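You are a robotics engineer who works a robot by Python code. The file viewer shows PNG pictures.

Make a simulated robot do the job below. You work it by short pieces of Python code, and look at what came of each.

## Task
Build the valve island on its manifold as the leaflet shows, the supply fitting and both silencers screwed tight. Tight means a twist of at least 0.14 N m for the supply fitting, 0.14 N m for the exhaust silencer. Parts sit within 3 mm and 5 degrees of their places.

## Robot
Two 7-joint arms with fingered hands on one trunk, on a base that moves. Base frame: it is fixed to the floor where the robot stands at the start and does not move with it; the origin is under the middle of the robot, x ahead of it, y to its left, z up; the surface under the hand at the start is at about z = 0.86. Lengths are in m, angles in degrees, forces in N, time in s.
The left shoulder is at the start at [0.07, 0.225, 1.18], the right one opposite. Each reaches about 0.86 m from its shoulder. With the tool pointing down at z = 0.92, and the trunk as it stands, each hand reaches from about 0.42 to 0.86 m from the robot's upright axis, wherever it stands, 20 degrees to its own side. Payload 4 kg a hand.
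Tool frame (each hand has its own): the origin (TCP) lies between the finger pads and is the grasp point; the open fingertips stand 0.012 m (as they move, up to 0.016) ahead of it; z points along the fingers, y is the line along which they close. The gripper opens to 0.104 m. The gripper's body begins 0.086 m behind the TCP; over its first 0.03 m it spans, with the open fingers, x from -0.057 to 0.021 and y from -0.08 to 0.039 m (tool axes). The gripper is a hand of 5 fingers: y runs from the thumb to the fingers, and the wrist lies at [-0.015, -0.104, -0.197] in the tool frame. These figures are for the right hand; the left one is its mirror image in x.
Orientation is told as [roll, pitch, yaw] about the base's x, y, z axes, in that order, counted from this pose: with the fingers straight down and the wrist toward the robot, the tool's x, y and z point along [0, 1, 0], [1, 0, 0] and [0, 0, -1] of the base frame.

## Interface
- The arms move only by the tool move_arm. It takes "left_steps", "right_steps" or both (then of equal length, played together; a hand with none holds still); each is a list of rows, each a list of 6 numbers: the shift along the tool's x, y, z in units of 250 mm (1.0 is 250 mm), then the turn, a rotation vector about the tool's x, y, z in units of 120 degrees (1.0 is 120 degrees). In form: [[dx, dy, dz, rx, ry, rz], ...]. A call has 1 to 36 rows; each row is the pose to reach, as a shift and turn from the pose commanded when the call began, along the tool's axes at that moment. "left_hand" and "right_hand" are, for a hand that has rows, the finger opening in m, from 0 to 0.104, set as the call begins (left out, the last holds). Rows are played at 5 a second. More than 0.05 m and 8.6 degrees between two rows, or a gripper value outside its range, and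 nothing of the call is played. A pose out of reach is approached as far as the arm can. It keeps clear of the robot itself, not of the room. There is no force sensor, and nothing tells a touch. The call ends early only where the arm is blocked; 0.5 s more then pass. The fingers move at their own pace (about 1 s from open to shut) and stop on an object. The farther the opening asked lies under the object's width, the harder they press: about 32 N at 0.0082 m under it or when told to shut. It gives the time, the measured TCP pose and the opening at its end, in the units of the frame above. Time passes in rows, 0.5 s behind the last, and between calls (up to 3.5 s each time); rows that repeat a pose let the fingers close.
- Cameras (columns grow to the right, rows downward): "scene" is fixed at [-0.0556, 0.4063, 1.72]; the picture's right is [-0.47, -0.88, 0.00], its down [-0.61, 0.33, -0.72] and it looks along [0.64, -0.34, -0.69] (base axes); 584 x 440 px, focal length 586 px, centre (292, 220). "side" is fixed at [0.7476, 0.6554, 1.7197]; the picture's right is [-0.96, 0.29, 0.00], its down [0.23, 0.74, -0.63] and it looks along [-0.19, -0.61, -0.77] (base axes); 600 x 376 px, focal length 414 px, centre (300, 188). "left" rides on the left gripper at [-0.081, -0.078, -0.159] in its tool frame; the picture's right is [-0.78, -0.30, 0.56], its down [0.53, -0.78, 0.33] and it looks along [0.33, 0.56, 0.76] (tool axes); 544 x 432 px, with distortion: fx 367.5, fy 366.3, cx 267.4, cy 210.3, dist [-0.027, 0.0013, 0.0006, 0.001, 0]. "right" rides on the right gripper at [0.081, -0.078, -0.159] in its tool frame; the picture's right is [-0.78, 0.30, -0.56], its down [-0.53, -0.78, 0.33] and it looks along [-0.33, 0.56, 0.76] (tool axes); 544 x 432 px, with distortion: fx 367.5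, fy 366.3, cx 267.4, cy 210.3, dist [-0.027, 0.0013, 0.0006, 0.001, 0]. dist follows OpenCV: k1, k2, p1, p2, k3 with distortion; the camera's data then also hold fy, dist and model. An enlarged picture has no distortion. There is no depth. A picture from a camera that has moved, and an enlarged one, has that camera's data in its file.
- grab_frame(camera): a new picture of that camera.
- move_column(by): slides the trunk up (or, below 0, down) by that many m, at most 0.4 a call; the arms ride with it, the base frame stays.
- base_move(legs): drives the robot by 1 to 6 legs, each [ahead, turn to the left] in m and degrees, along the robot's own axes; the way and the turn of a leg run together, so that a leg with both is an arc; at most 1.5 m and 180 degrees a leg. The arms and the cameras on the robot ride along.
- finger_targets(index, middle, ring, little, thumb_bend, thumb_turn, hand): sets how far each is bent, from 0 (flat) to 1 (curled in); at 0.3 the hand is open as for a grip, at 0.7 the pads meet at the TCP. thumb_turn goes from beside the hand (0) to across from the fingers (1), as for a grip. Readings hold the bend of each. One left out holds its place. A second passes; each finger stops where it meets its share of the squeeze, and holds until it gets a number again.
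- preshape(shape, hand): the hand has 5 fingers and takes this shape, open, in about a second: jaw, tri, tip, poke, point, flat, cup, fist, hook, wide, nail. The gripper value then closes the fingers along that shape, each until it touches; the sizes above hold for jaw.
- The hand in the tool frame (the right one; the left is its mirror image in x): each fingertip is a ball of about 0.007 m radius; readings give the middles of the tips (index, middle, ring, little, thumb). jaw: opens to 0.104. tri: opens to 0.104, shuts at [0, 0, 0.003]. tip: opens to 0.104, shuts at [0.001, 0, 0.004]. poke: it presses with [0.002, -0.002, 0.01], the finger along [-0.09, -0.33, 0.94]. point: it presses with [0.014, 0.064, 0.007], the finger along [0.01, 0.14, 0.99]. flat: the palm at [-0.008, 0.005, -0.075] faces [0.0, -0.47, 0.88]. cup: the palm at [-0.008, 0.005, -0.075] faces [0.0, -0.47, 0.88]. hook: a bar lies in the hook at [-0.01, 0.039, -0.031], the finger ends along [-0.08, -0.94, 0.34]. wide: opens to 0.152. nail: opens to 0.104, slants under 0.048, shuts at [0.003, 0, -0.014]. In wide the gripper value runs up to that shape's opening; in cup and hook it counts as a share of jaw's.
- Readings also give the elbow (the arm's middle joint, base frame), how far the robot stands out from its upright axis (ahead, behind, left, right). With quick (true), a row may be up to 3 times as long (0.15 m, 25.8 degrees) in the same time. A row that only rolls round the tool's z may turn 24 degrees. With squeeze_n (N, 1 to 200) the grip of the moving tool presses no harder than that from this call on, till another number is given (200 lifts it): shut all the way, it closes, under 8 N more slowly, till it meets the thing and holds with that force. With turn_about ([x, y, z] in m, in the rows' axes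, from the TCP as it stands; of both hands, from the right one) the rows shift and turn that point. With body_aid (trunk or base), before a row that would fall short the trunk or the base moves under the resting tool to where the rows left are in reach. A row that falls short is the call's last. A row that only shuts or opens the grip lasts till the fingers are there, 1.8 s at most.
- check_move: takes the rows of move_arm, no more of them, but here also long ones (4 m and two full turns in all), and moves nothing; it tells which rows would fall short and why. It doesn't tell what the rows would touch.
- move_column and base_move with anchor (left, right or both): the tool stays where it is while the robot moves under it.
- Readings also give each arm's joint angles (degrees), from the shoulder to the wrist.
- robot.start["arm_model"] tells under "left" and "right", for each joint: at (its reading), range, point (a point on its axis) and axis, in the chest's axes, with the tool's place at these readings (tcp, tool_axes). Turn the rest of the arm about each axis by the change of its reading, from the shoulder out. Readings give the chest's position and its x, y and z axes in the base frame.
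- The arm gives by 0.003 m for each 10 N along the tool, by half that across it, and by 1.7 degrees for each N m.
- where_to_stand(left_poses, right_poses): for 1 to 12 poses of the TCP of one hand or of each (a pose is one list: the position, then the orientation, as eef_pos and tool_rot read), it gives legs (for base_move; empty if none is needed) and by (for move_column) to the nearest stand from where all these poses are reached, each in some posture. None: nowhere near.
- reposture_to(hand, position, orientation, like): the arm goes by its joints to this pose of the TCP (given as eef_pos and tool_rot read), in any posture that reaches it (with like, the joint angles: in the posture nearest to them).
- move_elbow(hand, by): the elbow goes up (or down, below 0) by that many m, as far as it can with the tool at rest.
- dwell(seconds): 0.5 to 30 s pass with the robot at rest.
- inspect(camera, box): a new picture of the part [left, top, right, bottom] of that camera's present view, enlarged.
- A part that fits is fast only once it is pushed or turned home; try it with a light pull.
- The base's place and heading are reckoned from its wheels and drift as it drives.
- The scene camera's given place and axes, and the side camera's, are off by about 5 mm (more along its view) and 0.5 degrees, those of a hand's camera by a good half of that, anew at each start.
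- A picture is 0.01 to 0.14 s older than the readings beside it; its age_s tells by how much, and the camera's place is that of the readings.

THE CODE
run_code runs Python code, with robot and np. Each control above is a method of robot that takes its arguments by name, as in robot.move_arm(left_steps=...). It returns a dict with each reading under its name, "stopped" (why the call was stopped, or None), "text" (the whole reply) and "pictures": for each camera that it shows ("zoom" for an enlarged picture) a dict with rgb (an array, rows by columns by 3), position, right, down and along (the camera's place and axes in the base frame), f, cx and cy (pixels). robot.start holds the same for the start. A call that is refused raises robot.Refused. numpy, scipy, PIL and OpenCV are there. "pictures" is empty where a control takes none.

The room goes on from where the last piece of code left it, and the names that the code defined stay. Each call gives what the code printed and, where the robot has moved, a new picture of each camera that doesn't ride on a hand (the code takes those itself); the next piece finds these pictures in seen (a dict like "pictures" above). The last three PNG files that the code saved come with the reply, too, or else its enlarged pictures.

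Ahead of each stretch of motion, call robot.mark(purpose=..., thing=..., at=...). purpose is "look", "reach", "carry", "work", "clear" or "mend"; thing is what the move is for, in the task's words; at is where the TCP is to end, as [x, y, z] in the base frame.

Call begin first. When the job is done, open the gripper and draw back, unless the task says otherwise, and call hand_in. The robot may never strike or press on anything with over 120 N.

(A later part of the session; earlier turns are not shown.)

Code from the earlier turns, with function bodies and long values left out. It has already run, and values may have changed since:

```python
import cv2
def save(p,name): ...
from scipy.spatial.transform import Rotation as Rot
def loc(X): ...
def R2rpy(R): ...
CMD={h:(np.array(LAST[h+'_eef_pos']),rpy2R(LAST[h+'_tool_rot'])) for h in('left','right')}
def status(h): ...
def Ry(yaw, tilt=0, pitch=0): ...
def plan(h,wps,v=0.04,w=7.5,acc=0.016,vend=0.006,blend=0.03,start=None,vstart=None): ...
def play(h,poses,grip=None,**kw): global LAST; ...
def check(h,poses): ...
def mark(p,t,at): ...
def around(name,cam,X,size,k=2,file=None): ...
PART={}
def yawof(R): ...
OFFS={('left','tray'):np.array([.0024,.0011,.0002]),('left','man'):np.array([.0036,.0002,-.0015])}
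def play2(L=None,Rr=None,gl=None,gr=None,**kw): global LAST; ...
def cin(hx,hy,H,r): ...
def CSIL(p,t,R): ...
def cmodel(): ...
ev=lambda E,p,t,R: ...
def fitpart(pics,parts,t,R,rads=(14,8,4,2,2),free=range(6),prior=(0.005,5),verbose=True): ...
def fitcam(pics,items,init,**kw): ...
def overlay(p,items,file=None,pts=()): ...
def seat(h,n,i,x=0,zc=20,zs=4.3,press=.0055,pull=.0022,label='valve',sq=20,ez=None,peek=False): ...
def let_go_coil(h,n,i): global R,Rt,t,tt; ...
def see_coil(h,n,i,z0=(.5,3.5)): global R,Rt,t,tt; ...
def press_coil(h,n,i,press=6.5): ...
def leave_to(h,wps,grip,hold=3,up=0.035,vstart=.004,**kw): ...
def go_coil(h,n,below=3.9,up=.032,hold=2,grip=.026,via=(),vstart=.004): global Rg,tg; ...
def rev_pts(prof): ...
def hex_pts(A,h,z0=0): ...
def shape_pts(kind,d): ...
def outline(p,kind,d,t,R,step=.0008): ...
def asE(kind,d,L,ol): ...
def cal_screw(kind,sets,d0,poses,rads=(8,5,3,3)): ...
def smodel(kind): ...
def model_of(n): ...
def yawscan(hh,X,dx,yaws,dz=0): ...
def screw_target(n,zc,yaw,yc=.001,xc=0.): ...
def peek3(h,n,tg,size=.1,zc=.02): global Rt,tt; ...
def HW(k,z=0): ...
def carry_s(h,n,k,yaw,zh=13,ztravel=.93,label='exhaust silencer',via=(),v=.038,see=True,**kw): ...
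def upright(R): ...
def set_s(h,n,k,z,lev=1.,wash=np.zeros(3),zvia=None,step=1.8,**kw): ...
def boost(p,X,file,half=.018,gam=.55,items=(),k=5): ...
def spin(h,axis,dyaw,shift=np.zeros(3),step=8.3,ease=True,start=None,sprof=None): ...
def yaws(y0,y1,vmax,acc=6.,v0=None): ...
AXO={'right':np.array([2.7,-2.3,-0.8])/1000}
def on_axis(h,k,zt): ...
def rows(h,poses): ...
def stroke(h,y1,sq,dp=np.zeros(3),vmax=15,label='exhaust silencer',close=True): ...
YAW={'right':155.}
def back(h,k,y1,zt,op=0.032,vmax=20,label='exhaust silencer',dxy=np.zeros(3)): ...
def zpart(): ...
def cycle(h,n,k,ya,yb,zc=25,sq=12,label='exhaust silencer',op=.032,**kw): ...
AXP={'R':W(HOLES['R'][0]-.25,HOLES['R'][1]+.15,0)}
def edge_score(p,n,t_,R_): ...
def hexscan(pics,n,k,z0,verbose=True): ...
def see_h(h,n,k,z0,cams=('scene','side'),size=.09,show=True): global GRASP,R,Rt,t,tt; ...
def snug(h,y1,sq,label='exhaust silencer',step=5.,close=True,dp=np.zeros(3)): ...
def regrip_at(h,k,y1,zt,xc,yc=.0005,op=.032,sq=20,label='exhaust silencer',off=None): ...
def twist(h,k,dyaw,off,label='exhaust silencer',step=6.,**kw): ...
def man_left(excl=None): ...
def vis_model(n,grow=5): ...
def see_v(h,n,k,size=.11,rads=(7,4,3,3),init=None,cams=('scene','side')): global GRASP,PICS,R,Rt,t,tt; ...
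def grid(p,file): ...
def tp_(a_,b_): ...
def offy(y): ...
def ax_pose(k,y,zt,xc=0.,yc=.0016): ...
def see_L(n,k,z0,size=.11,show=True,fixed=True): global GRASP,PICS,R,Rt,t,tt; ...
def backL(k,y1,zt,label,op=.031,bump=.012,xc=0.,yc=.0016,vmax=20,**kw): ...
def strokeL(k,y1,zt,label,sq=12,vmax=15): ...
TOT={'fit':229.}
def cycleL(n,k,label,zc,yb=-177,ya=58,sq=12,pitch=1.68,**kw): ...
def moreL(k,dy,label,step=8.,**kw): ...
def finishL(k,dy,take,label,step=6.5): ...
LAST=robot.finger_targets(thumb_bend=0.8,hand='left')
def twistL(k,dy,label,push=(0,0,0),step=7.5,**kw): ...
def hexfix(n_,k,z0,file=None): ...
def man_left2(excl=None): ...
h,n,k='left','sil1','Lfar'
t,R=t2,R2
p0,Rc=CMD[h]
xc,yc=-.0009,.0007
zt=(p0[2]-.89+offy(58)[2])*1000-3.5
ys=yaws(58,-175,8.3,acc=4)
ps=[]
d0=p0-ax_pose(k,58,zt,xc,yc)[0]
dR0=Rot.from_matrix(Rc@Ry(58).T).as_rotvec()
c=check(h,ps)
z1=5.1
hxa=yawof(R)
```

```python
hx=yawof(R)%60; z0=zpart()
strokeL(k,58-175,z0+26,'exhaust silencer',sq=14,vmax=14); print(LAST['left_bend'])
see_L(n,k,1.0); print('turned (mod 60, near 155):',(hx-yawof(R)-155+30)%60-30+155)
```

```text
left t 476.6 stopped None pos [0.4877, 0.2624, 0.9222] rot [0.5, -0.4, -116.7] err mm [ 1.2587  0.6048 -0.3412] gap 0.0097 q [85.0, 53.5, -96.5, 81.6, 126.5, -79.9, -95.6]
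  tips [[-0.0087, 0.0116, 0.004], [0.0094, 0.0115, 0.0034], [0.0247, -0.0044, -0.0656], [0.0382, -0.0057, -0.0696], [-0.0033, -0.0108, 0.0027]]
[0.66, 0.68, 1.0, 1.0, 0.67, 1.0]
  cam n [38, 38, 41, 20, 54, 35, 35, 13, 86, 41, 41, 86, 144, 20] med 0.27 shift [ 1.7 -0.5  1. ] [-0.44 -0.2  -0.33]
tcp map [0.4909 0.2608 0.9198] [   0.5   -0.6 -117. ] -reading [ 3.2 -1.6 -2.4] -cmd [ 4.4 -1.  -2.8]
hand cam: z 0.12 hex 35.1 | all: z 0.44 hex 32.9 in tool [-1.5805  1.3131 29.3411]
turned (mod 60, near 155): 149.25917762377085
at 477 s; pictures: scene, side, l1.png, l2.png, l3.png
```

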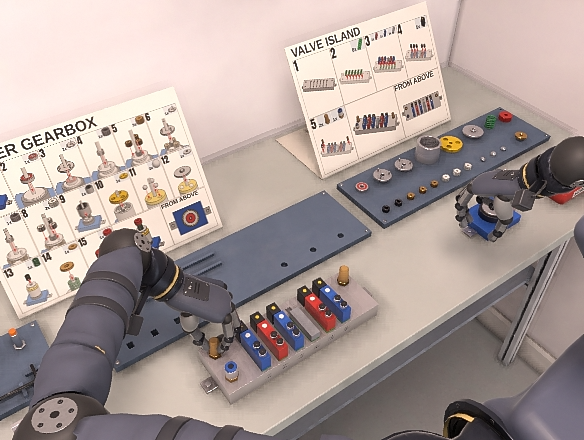

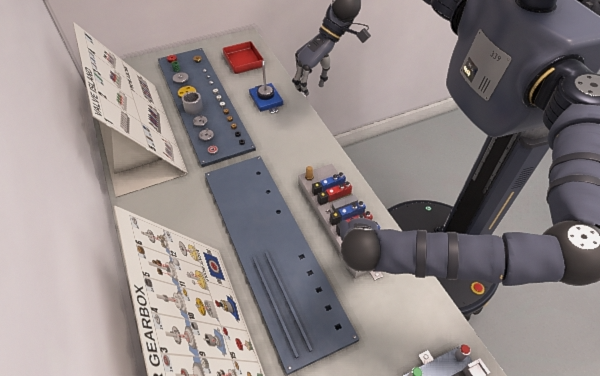

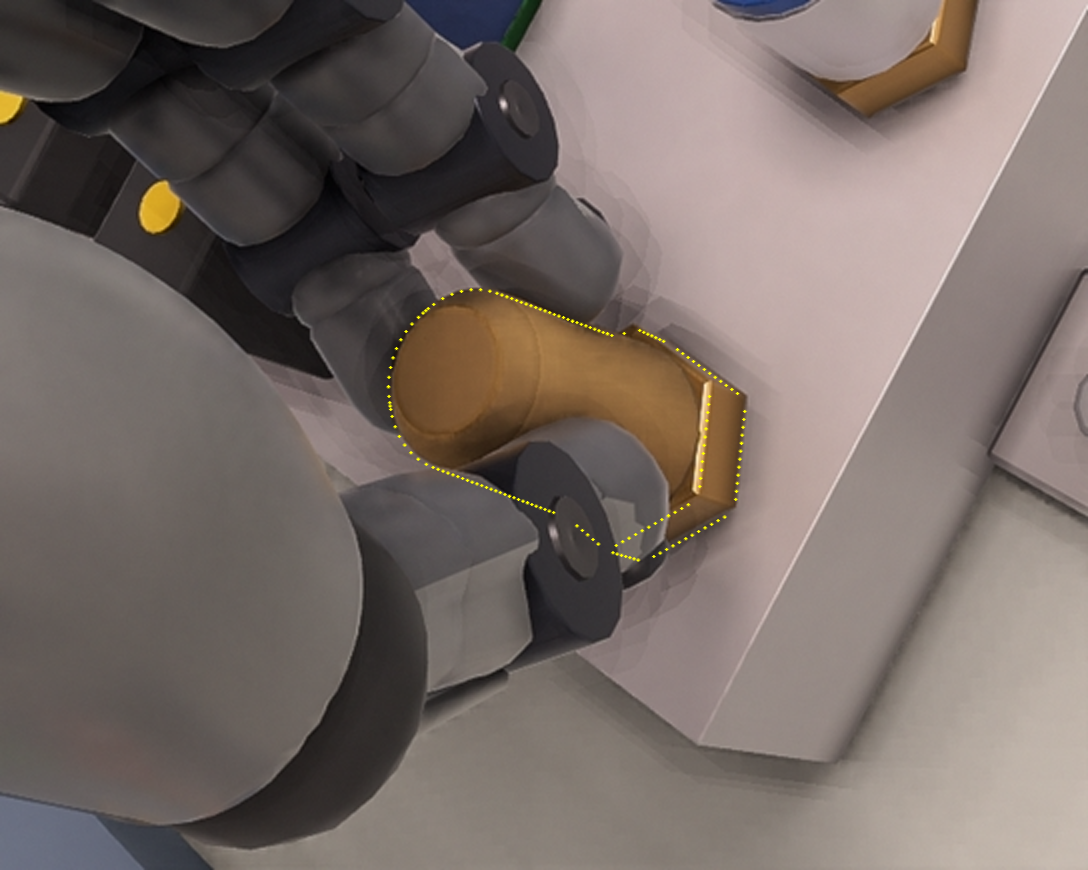

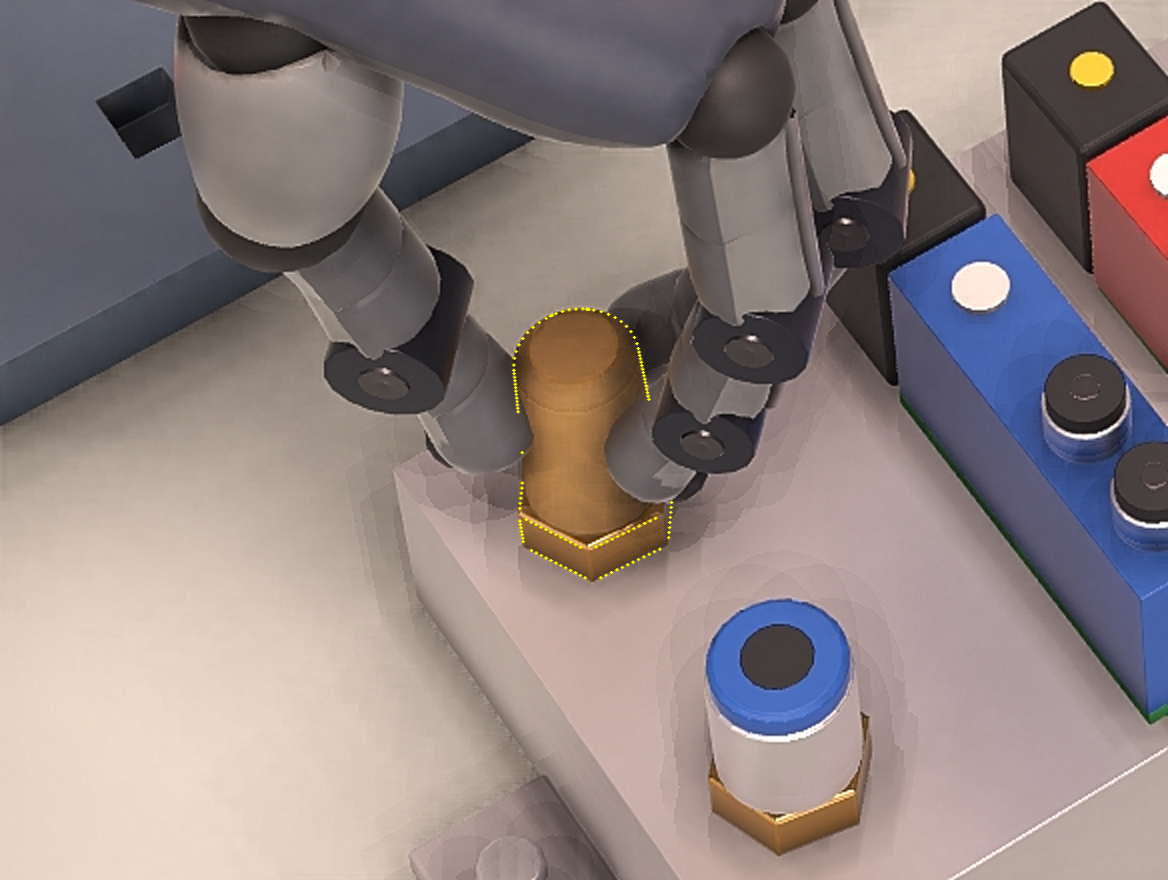

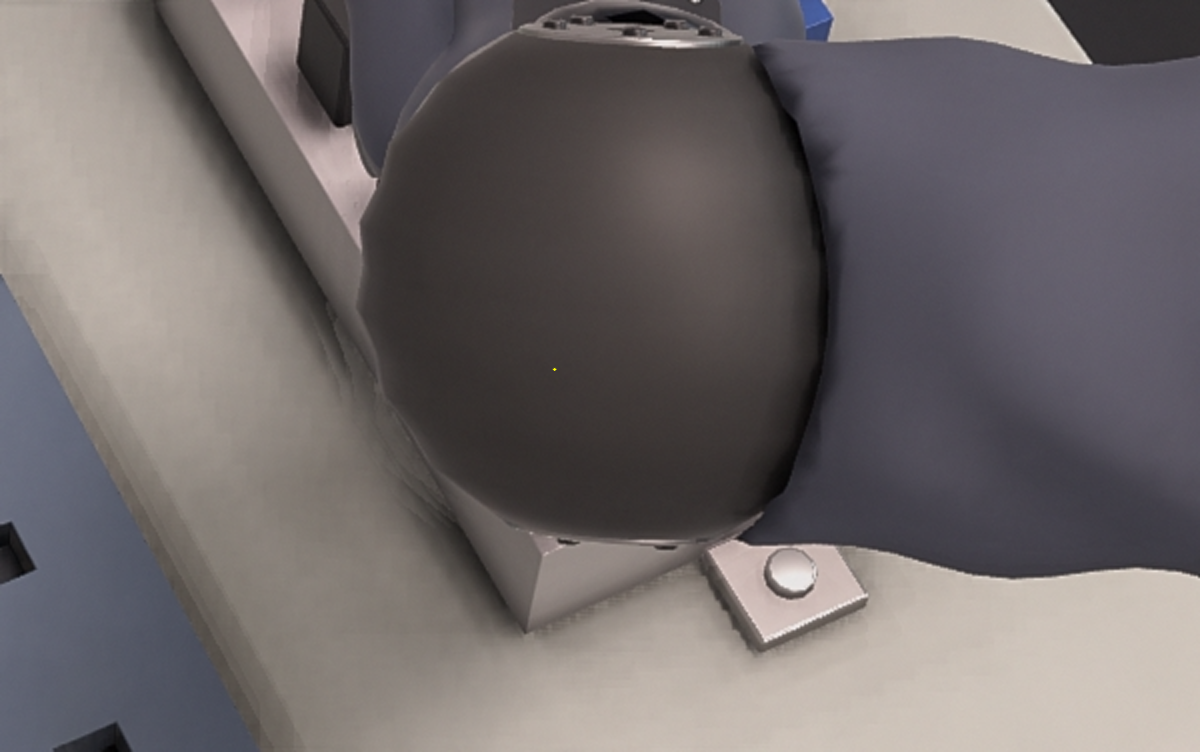

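```python
TOT['sil1']=1068
print(CMD['right'][0],R2rpy(CMD['right'][1]),LAST['right_joint angles'],AXO,OFFS, LAST['right_bend'],LAST['right_fingertips'])
for j in robot.start['arm_model']['right']['joints'] if 'joints' in robot.start['arm_model']['right'] else []: print(j['range'])
```

```text
[ 0.4395 -0.2307  1.    ] [ 0.   0.  15.1] [110.1, 71.1, -112.8, 133.6, 62.0, -59.1, 55.9] {'right': array([ 0.0016, -0.0012,  0.    ])} {('left', 'tray'): array([ 0.0029,  0.0002, -0.0011]), ('left', 'man'): array([ 0.0029, -0.0006, -0.0035]), ('right', 'tray'): array([ 0.0021, -0.0011, -0.0007]), ('right', 'man'): array([0.0015, 0.0002, 0.0011])} [0.55, 0.55, 0.95, 0.96, 0.55, 1.0] [[0.0091, 0.0264, 0.0037], [-0.0081, 0.0255, 0.0041], [-0.0249, -0.0067, -0.0551], [-0.0357, -0.008, -0.0624], [-0.0007, -0.0274, 0.0034]]
at 477 s; pictures: none, as the robot has not moved
```

```python
print({kk:v for kk,v in LAST.items() if 'chest' in kk or 'base' in kk or 'elbow' in kk or 'column' in kk})
for kk in ('Lfar','Lnear'):
    for dx in (-.015,.02,.05):
        print(kk,dx,yawscan('right',AXP[kk]+[0,0,.025],dx,list(range(30,131,10))))
for kk in ('Lfar','Lnear'):
    ps=[(AXP[kk]+[0,0,.08],Ry(95)),(AXP[kk]+[0,0,.024],Ry(95))]+[(AXP[kk]+[0,0,.024],Ry(y)) for y in (85,75,65,55,45,35)]
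    print(kk,check('right',ps))
```

```text
{'left_elbow': [0.2701, 0.4778, 1.1796], 'right_elbow': [0.1768, -0.5323, 1.2349], 'chest position': [-0.0115, 0.0001, 1.1996], 'chest axes': [[1.0, 0.0007, -0.0001], [-0.0007, 1.0, 0.0], [0.0001, 0.0, 1.0]]}
Lfar -0.015 30:6 40:8 50:10 60:11 70:11 80:10 90:8 100:4 110:0 120:-1 130:-1
Lfar 0.02 30:7 40:9 50:11 60:12 70:12 80:12 90:11 100:8 110:5 120:0 130:-1
Lfar 0.05 30:7 40:9 50:11 60:13 70:13 80:13 90:12 100:11 110:8 120:4 130:0
Lnear -0.015 30:8 40:10 50:12 60:14 70:14 80:14 90:13 100:11 110:8 120:5 130:0
Lnear 0.02 30:7 40:10 50:12 60:14 70:15 80:15 90:14 100:13 110:11 120:8 130:4
Lnear 0.05 30:6 40:9 50:12 60:14 70:15 80:15 90:15 100:14 110:12 120:10 130:6
Lfar every row is in reach
right fingertips at the last pose, as now bent (base frame): [[0.503, 0.284, 0.91], [0.513, 0.27, 0.91], [0.496, 0.237, 0.969], [0.502, 0.227, 0.976], [0.465, 0.246, 0.911]]
Lnear every row is in reach
right fingertips at the last pose, as now bent (base frame): [[0.452, 0.277, 0.91], [0.461, 0.263, 0.91], [0.444, 0.23, 0.969], [0.45, 0.221, 0.976], [0.413, 0.239, 0.911]]
at 477 s; pictures: scene, side
```

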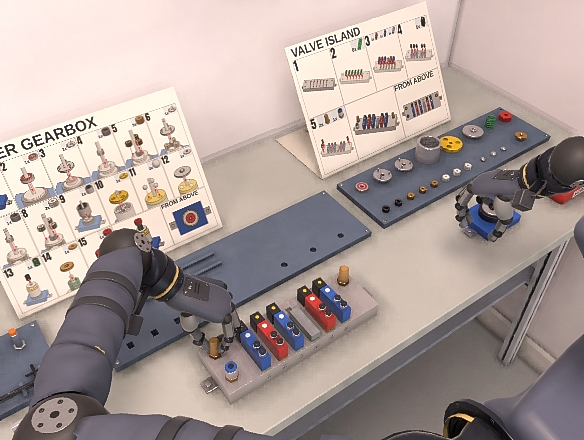

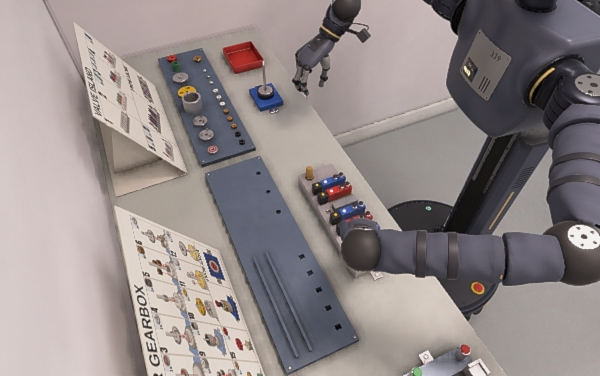

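```python
pL,RL=CMD['left']; pR,RR=CMD['right']; offR=np.array([.0025,-.0012,0.])
PL=[(pL,RL)]+plan('left',[(pL+[0,0.002,.055],RL),(np.array([.46,.38,1.02]),Ry(-75)),(np.array([.41,.47,1.03]),Ry(-30))],v=.04,w=8)
pc=AXP['Lfar']+[0,0,.058]-offR-Ry(80)@np.array([-.005,.001,0])
PR=[(pR,RR)]*3+plan('right',[(np.array([.465,.10,1.005]),Ry(68)),(pc+[0,-.01,.04],Ry(80)),(pc,Ry(80))],v=.036,w=7.5)
m=max(len(PL),len(PR)); print(len(PL),len(PR))
def pts(hh,P):
    s=-1 if hh=='left' else 1; p,R_=P
    return p+np.array([[0,0,0],[0,.06,-.06],[s*.081,-.078,-.159],[-s*.015,-.104,-.197],[-s*.05,.03,-.08],[0,-.06,-.06]])@R_.T
print([round(float(np.min(np.linalg.norm(pts('left',PL[min(i,len(PL)-1)])[:,None]-pts('right',PR[min(i,len(PR)-1)])[None],axis=2))),2) for i in range(m)])
mark('reach','exhaust silencer',pc)
play2(PL,PR,gl=.035,gr=.030); YAW['left']=-30; YAW['right']=80; status('left'); status('right')
h='right'; see_h(h,n,k,1.0,cams=('side',)); hexfix('sil1','Lfar',1.0,'l3.png')
```

```text
16 20
[0.43, 0.43, 0.42, 0.42, 0.41, 0.39, 0.37, 0.35, 0.33, 0.31, 0.29, 0.28, 0.26, 0.24, 0.22, 0.19, 0.16, 0.14, 0.15, 0.15]
left t 482.2 stopped None pos [0.4104, 0.4696, 1.0287] rot [-0.1, -0.2, -30.1] err mm [ 0.4 -0.4 -1.3] gap 0.0349 q [94.4, 100.3, -87.3, 107.1, 106.9, -63.0, -26.1]
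  tips [[-0.0088, 0.0243, 0.0045], [0.0091, 0.025, 0.0042], [0.0253, -0.007, -0.0562], [0.0357, -0.0083, -0.0619], [0.0004, -0.0257, 0.0031]]
right t 482.2 stopped None pos [0.4787, 0.2645, 0.9475] rot [0.1, -0.1, 80.2] err mm [-2.6973  3.4629 -0.5   ] gap 0.0303 q [86.0, -12.3, -93.5, 62.0, 92.6, -49.0, -7.6]
  tips [[0.0095, 0.0224, 0.0041], [-0.009, 0.0224, 0.0033], [-0.0246, -0.007, -0.0557], [-0.0379, -0.0077, -0.0624], [0.0001, -0.0231, 0.0031]]
  cam n [8, 27, 8, 27, 48, 50, 50, 70, 20, 208, 148, 19] med 0.32 shift [ 3.  -2.1 -1.5] [-0.17  0.08 -0.08]
tcp map [0.4819 0.2615 0.9455] [ 0.2  0.1 80.1] -reading [ 3.2 -3.  -2. ] -cmd [ 0.5  0.4 -2.5]
[(np.float64(98.0), np.float64(30.0), 1.4), (np.float64(97.0), np.float64(36.0), 1.4), (np.float64(96.0), np.float64(27.0), 1.0), (np.float64(94.0), np.float64(27.0), 1.4), (np.float64(91.0), np.float64(39.0), 1.4)]
z 0.52 hex 28.9 in tool [-7.3925 -0.1911 55.0116]
Lfar z 0.73 hex 34.0 scene, side [33.5 37.7]
Traceback (most recent call last):
  File "code212", line 13, in <module>
    h='right'; see_h(h,n,k,1.0,cams=('side',)); hexfix('sil1','Lfar',1.0,'l3.png')
                                                ~~~~~~^^^^^^^^^^^^^^^^^^^^^^^^^^^^
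  File "code197", line 6, in hexfix
    if file: save(np.hstack([boost(p,HW(k,14),None,half=.024,gam=.8,items=[(model_of(n_)[0][0],t_,R_)])[:720,:720] for p in (c1,s1)]),file)
                  ~~~~~~~~~^^^^^^^^^^^^^^^^^^^^^^^^^^^^^^^^^^^^^^^^^^^^^^^^^^^^^^^^^^^^^^^^^^^^^^^^^^^^^^^^^^^^^^^^^^^^^^^^^^^^^^^^^^
ValueError: all the input array dimensions except for the concatenation axis must match exactly, but along dimension 0, the array at index 0 has size 696 and the array at index 1 has size 720
at 482 s; pictures: scene, side, l1.png, l2.png, l3.png
```

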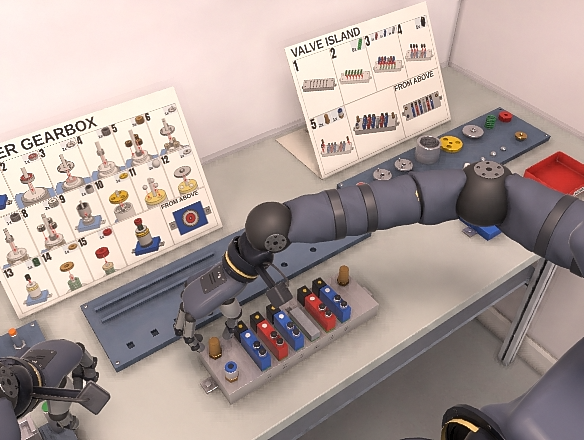

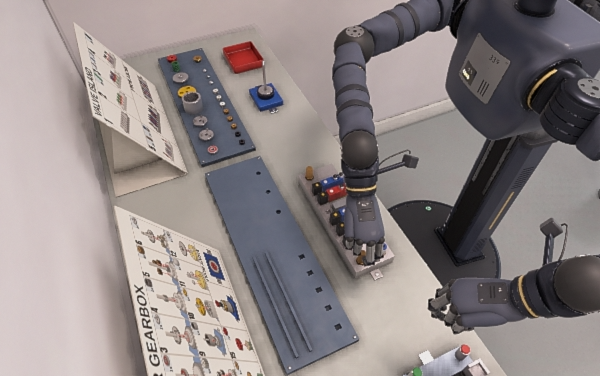

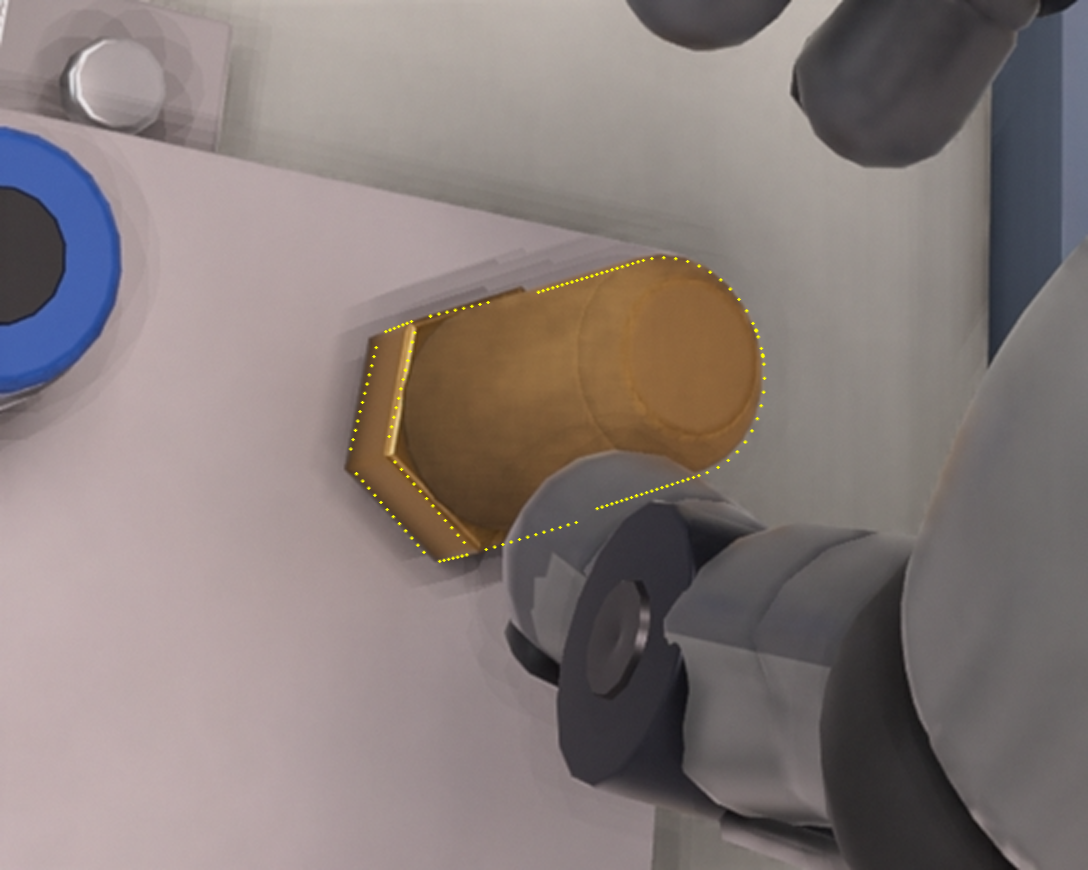

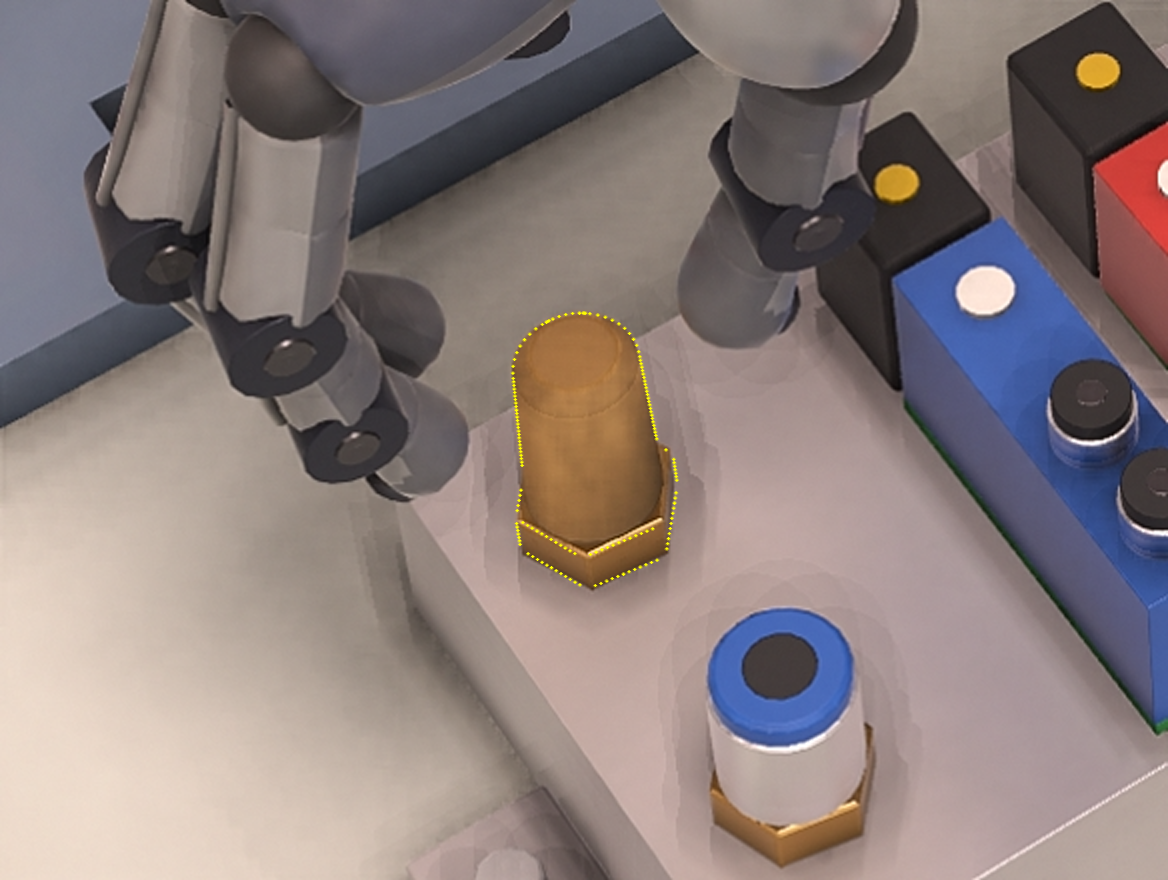

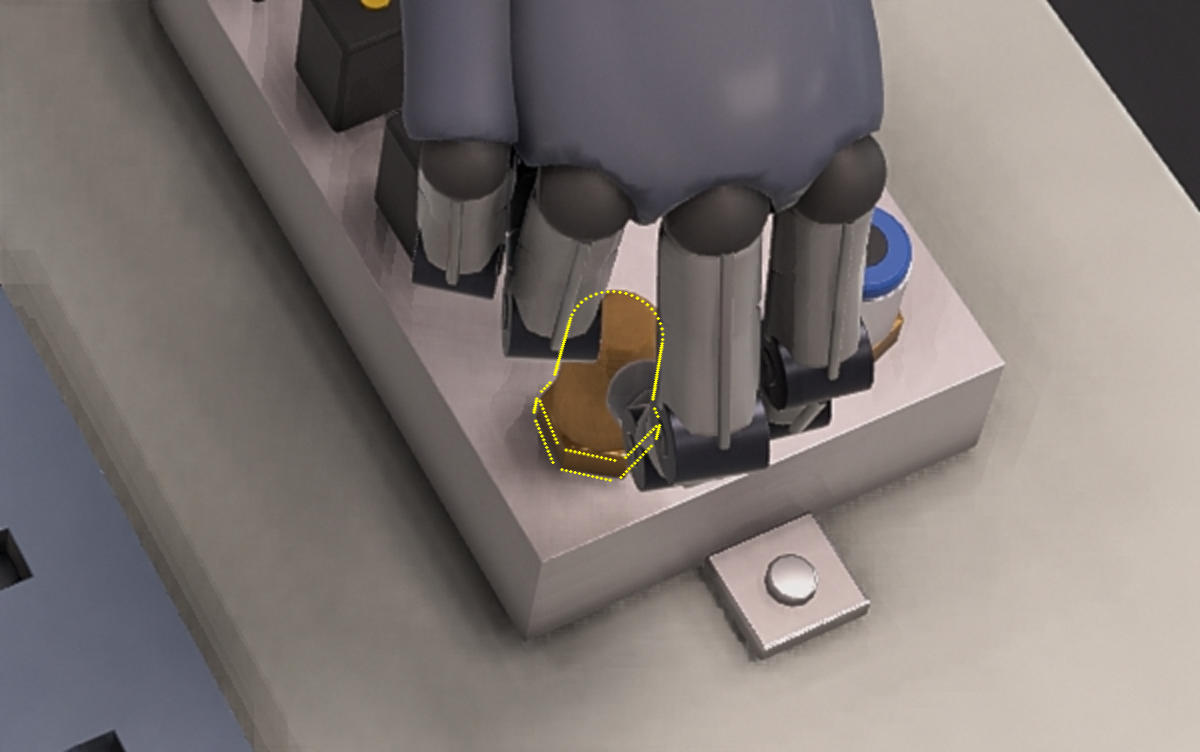

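```python
def hexs(n_,k,z0,file=None,cams=('scene',)):
    X=HW(k,14); ps=[around('a_c',c,X,.07) for c in cams]; t_,R_=hexscan(ps,n_,k,z0,verbose=False); out=[]
    for p in ps:
        t1,R1=fitpart([p],vis_model(n_,3)[:1],t_,R_,rads=(3,2,2),free=[0,1,5],verbose=False); out.append(round(yawof(R1)%60,1))
    print(k,'z',round(loc(t_)[2],2),'hex',round(yawof(R_)%60,1),'free xy',out)
    if file: save(np.hstack([cv2.resize(boost(p,X,None,half=.022,gam=.8,items=[(model_of(n_)[0][0],t_,R_)]),(720,720)) for p in ps]),file)
    return ps[0]
S0=hexs('sil1','Lfar',1.0); F0=hexs('fit','Lnear',.8)
offR=np.array([.0007,.0002,-.0012])
pc=AXP['Lfar']+[0,0,.027]-offR-Ry(80)@np.array([-.005,.001,0])
ps=plan(h,[(np.array([pc[0],pc[1],pc[2]+.018]),Ry(80)),(pc,Ry(80))],v=.012); c=check(h,ps); assert c.startswith('every row'),c
mark('reach','exhaust silencer',pc); play(h,ps,squeeze_n=32); status(h)
see_h(h,n,k,1.0,cams=('scene',))
```

```text
Lfar z 0.51 hex 33.3 free xy [np.float64(33.1)]
Lnear z 0.55 hex 26.8 free xy [np.float64(27.1)]
right t 483.6 stopped None pos [0.4829, 0.2626, 0.919] rot [0.1, -0.1, 80.2] err mm [-0.2973  2.9629  0.8   ] gap 0.0303 q [82.9, -12.5, -94.5, 60.5, 91.1, -47.2, -9.1]
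  tips [[0.0095, 0.0224, 0.0041], [-0.009, 0.0224, 0.0033], [-0.0246, -0.007, -0.0557], [-0.0379, -0.0077, -0.0624], [0.0001, -0.0231, 0.0031]]
  cam n [24, 24, 53, 10, 70, 70, 129, 20, 208, 164, 20, 9, 9] med 0.33 shift [ 1.1 -1.4 -2.2] [-0.01 -0.11 -0.04]
tcp map [0.4851 0.2596 0.9159] [-0.  -0.1 80.2] -reading [ 2.2 -3.  -3.1] -cmd [ 1.9  0.  -2.3]
[(np.float64(93.0), np.float64(33.0), 1.4), (np.float64(91.0), np.float64(33.0), 0.6), (np.float64(91.0), np.float64(30.0), 0.6), (np.float64(91.0), np.float64(30.0), 1.4), (np.float64(86.0), np.float64(36.0), 0.6)]
z 0.31 hex 32.9 in tool [-3.7661  0.9239 25.5673]
at 484 s; pictures: scene, side, l1.png, l2.png, l3.png
```

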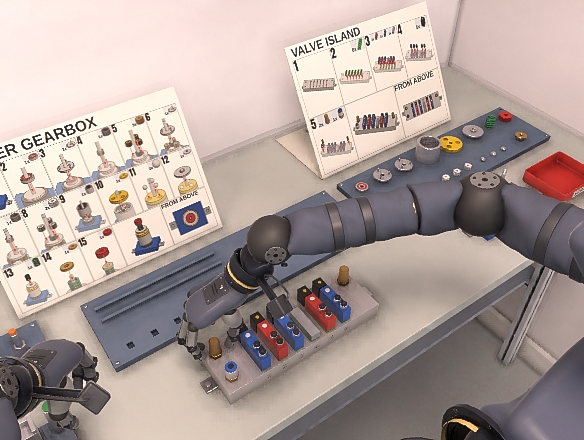

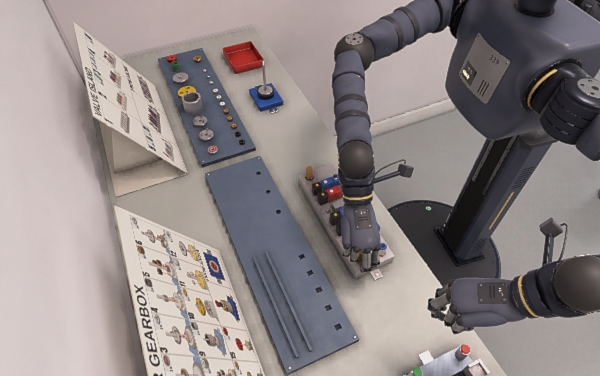

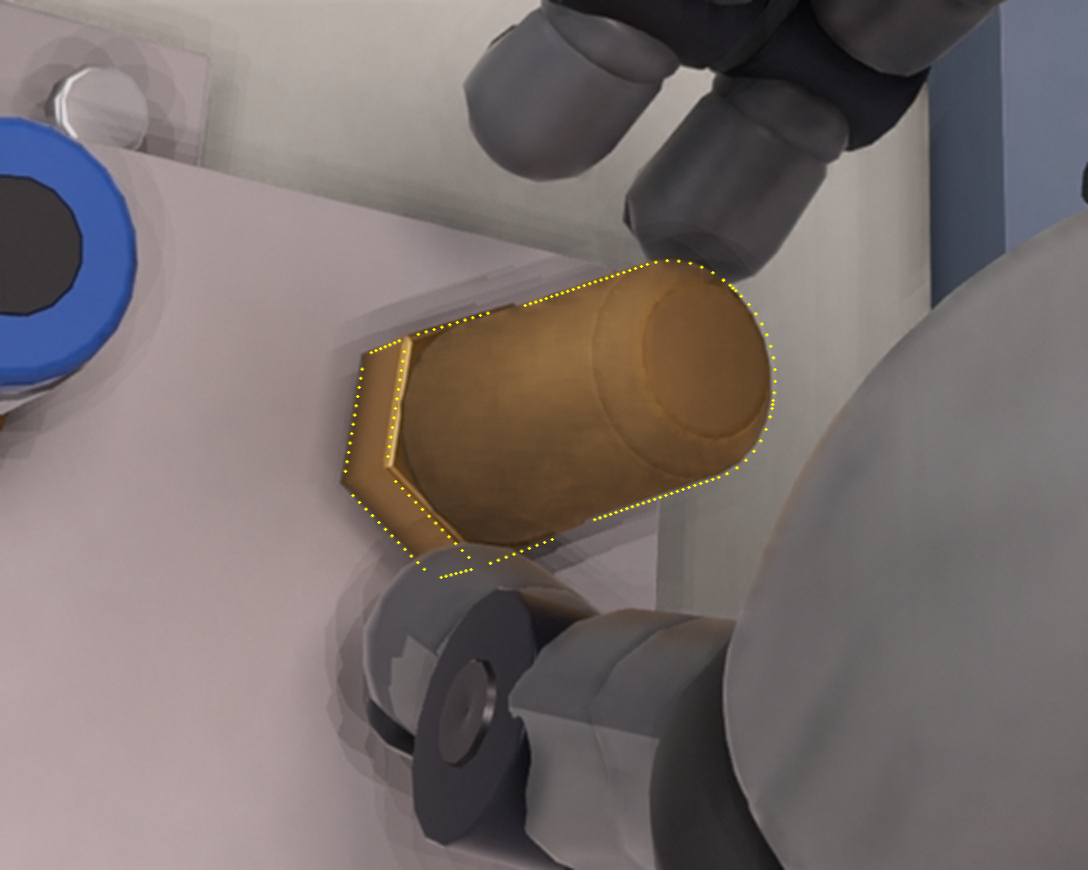

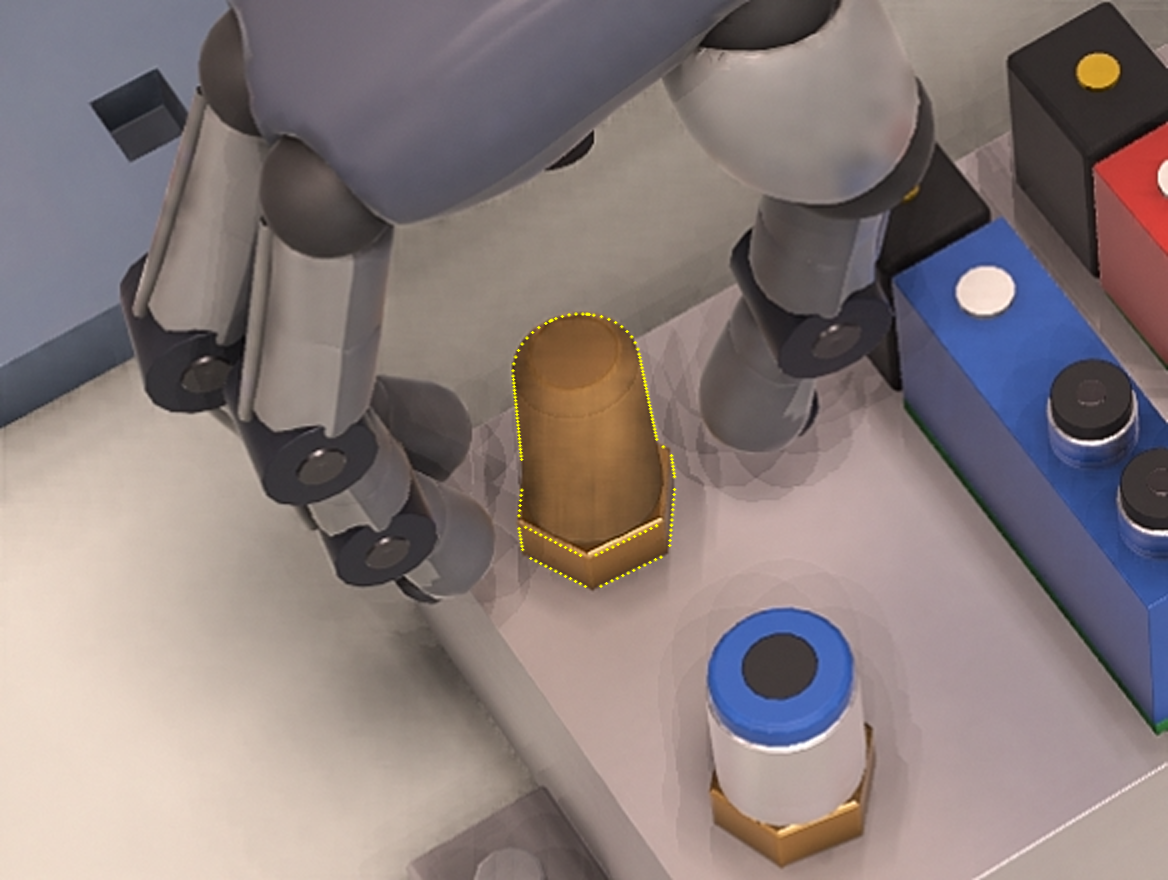

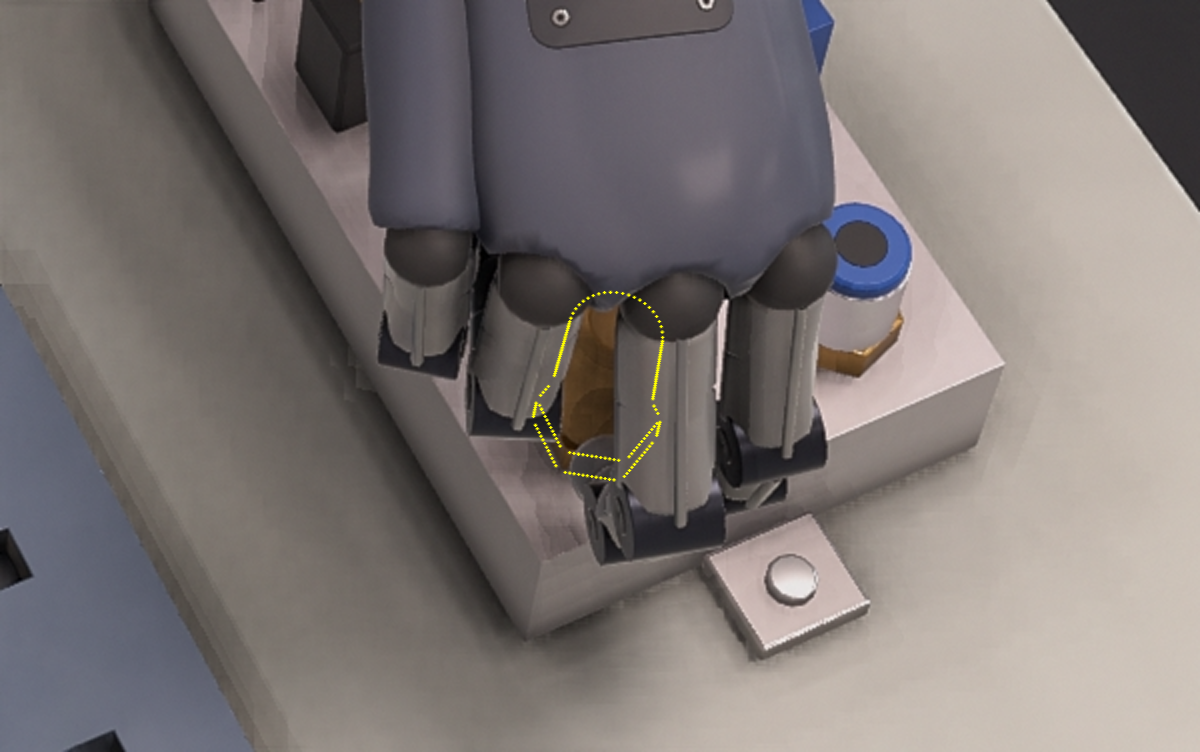

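```python
mark('work','exhaust silencer',CMD[h][0])
LAST=robot.finger_targets(middle=.83,hand='right'); status(h); print(LAST['right_bend'])
LAST=robot.finger_targets(thumb_bend=.83,hand='right'); status(h); print(LAST['right_bend'])
see_h(h,n,k,1.0,cams=('scene',)); hexs(n,k,1.0);
```

```text
right t 484.8 stopped None pos [0.4877, 0.2646, 0.9174] rot [0.0, -0.4, 80.2] err mm [ 4.5027  4.9629 -0.8   ] gap 0.0309 q [82.8, -12.7, -94.4, 59.8, 91.1, -46.9, -9.6]
  tips [[0.0095, 0.0224, 0.0041], [-0.0085, 0.0079, -0.0006], [-0.0246, -0.007, -0.0557], [-0.0379, -0.0077, -0.0624], [0.0001, -0.0231, 0.0031]]
[0.58, 0.71, 0.95, 0.96, 0.58, 1.0]
right t 486.0 stopped None pos [0.4877, 0.2559, 0.9155] rot [-0.4, 0.4, 79.9] err mm [ 4.5027 -3.7371 -2.7   ] gap 0.0156 q [83.0, -12.1, -94.9, 60.6, 90.7, -47.4, -9.1]
  tips [[0.0095, 0.0224, 0.0041], [-0.0103, -0.0009, -0.0062], [-0.0246, -0.007, -0.0557], [-0.0379, -0.0077, -0.0624], [0.0035, -0.0072, 0.0013]]
[0.58, 0.75, 0.95, 0.96, 0.67, 1.0]
  cam n [16, 16, 50, 9, 72, 72, 127, 20, 206, 164, 20, 22, 22, 43] med 0.27 shift [ 1.  -0.3 -0.7] [-0.02 -0.21  0.02]
tcp map [0.4901 0.2536 0.9133] [-0.6  0.4 79.9] -reading [ 2.4 -2.3 -2.2] -cmd [ 6.9 -6.  -4.9]
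[(np.float64(82.0), np.float64(30.0), 0.6), (np.float64(78.0), np.float64(24.0), 1.0), (np.float64(78.0), np.float64(39.0), 0.6), (np.float64(78.0), np.float64(30.0), 1.4), (np.float64(78.0), np.float64(24.0), 0.6)]
z 0.25 hex 31.8 in tool [ 2.4649  6.212  22.9449]
Lfar z 0.36 hex 33.9 free xy [np.float64(34.4)]
at 486 s; pictures: scene, side, l1.png, l2.png, l3.png
```

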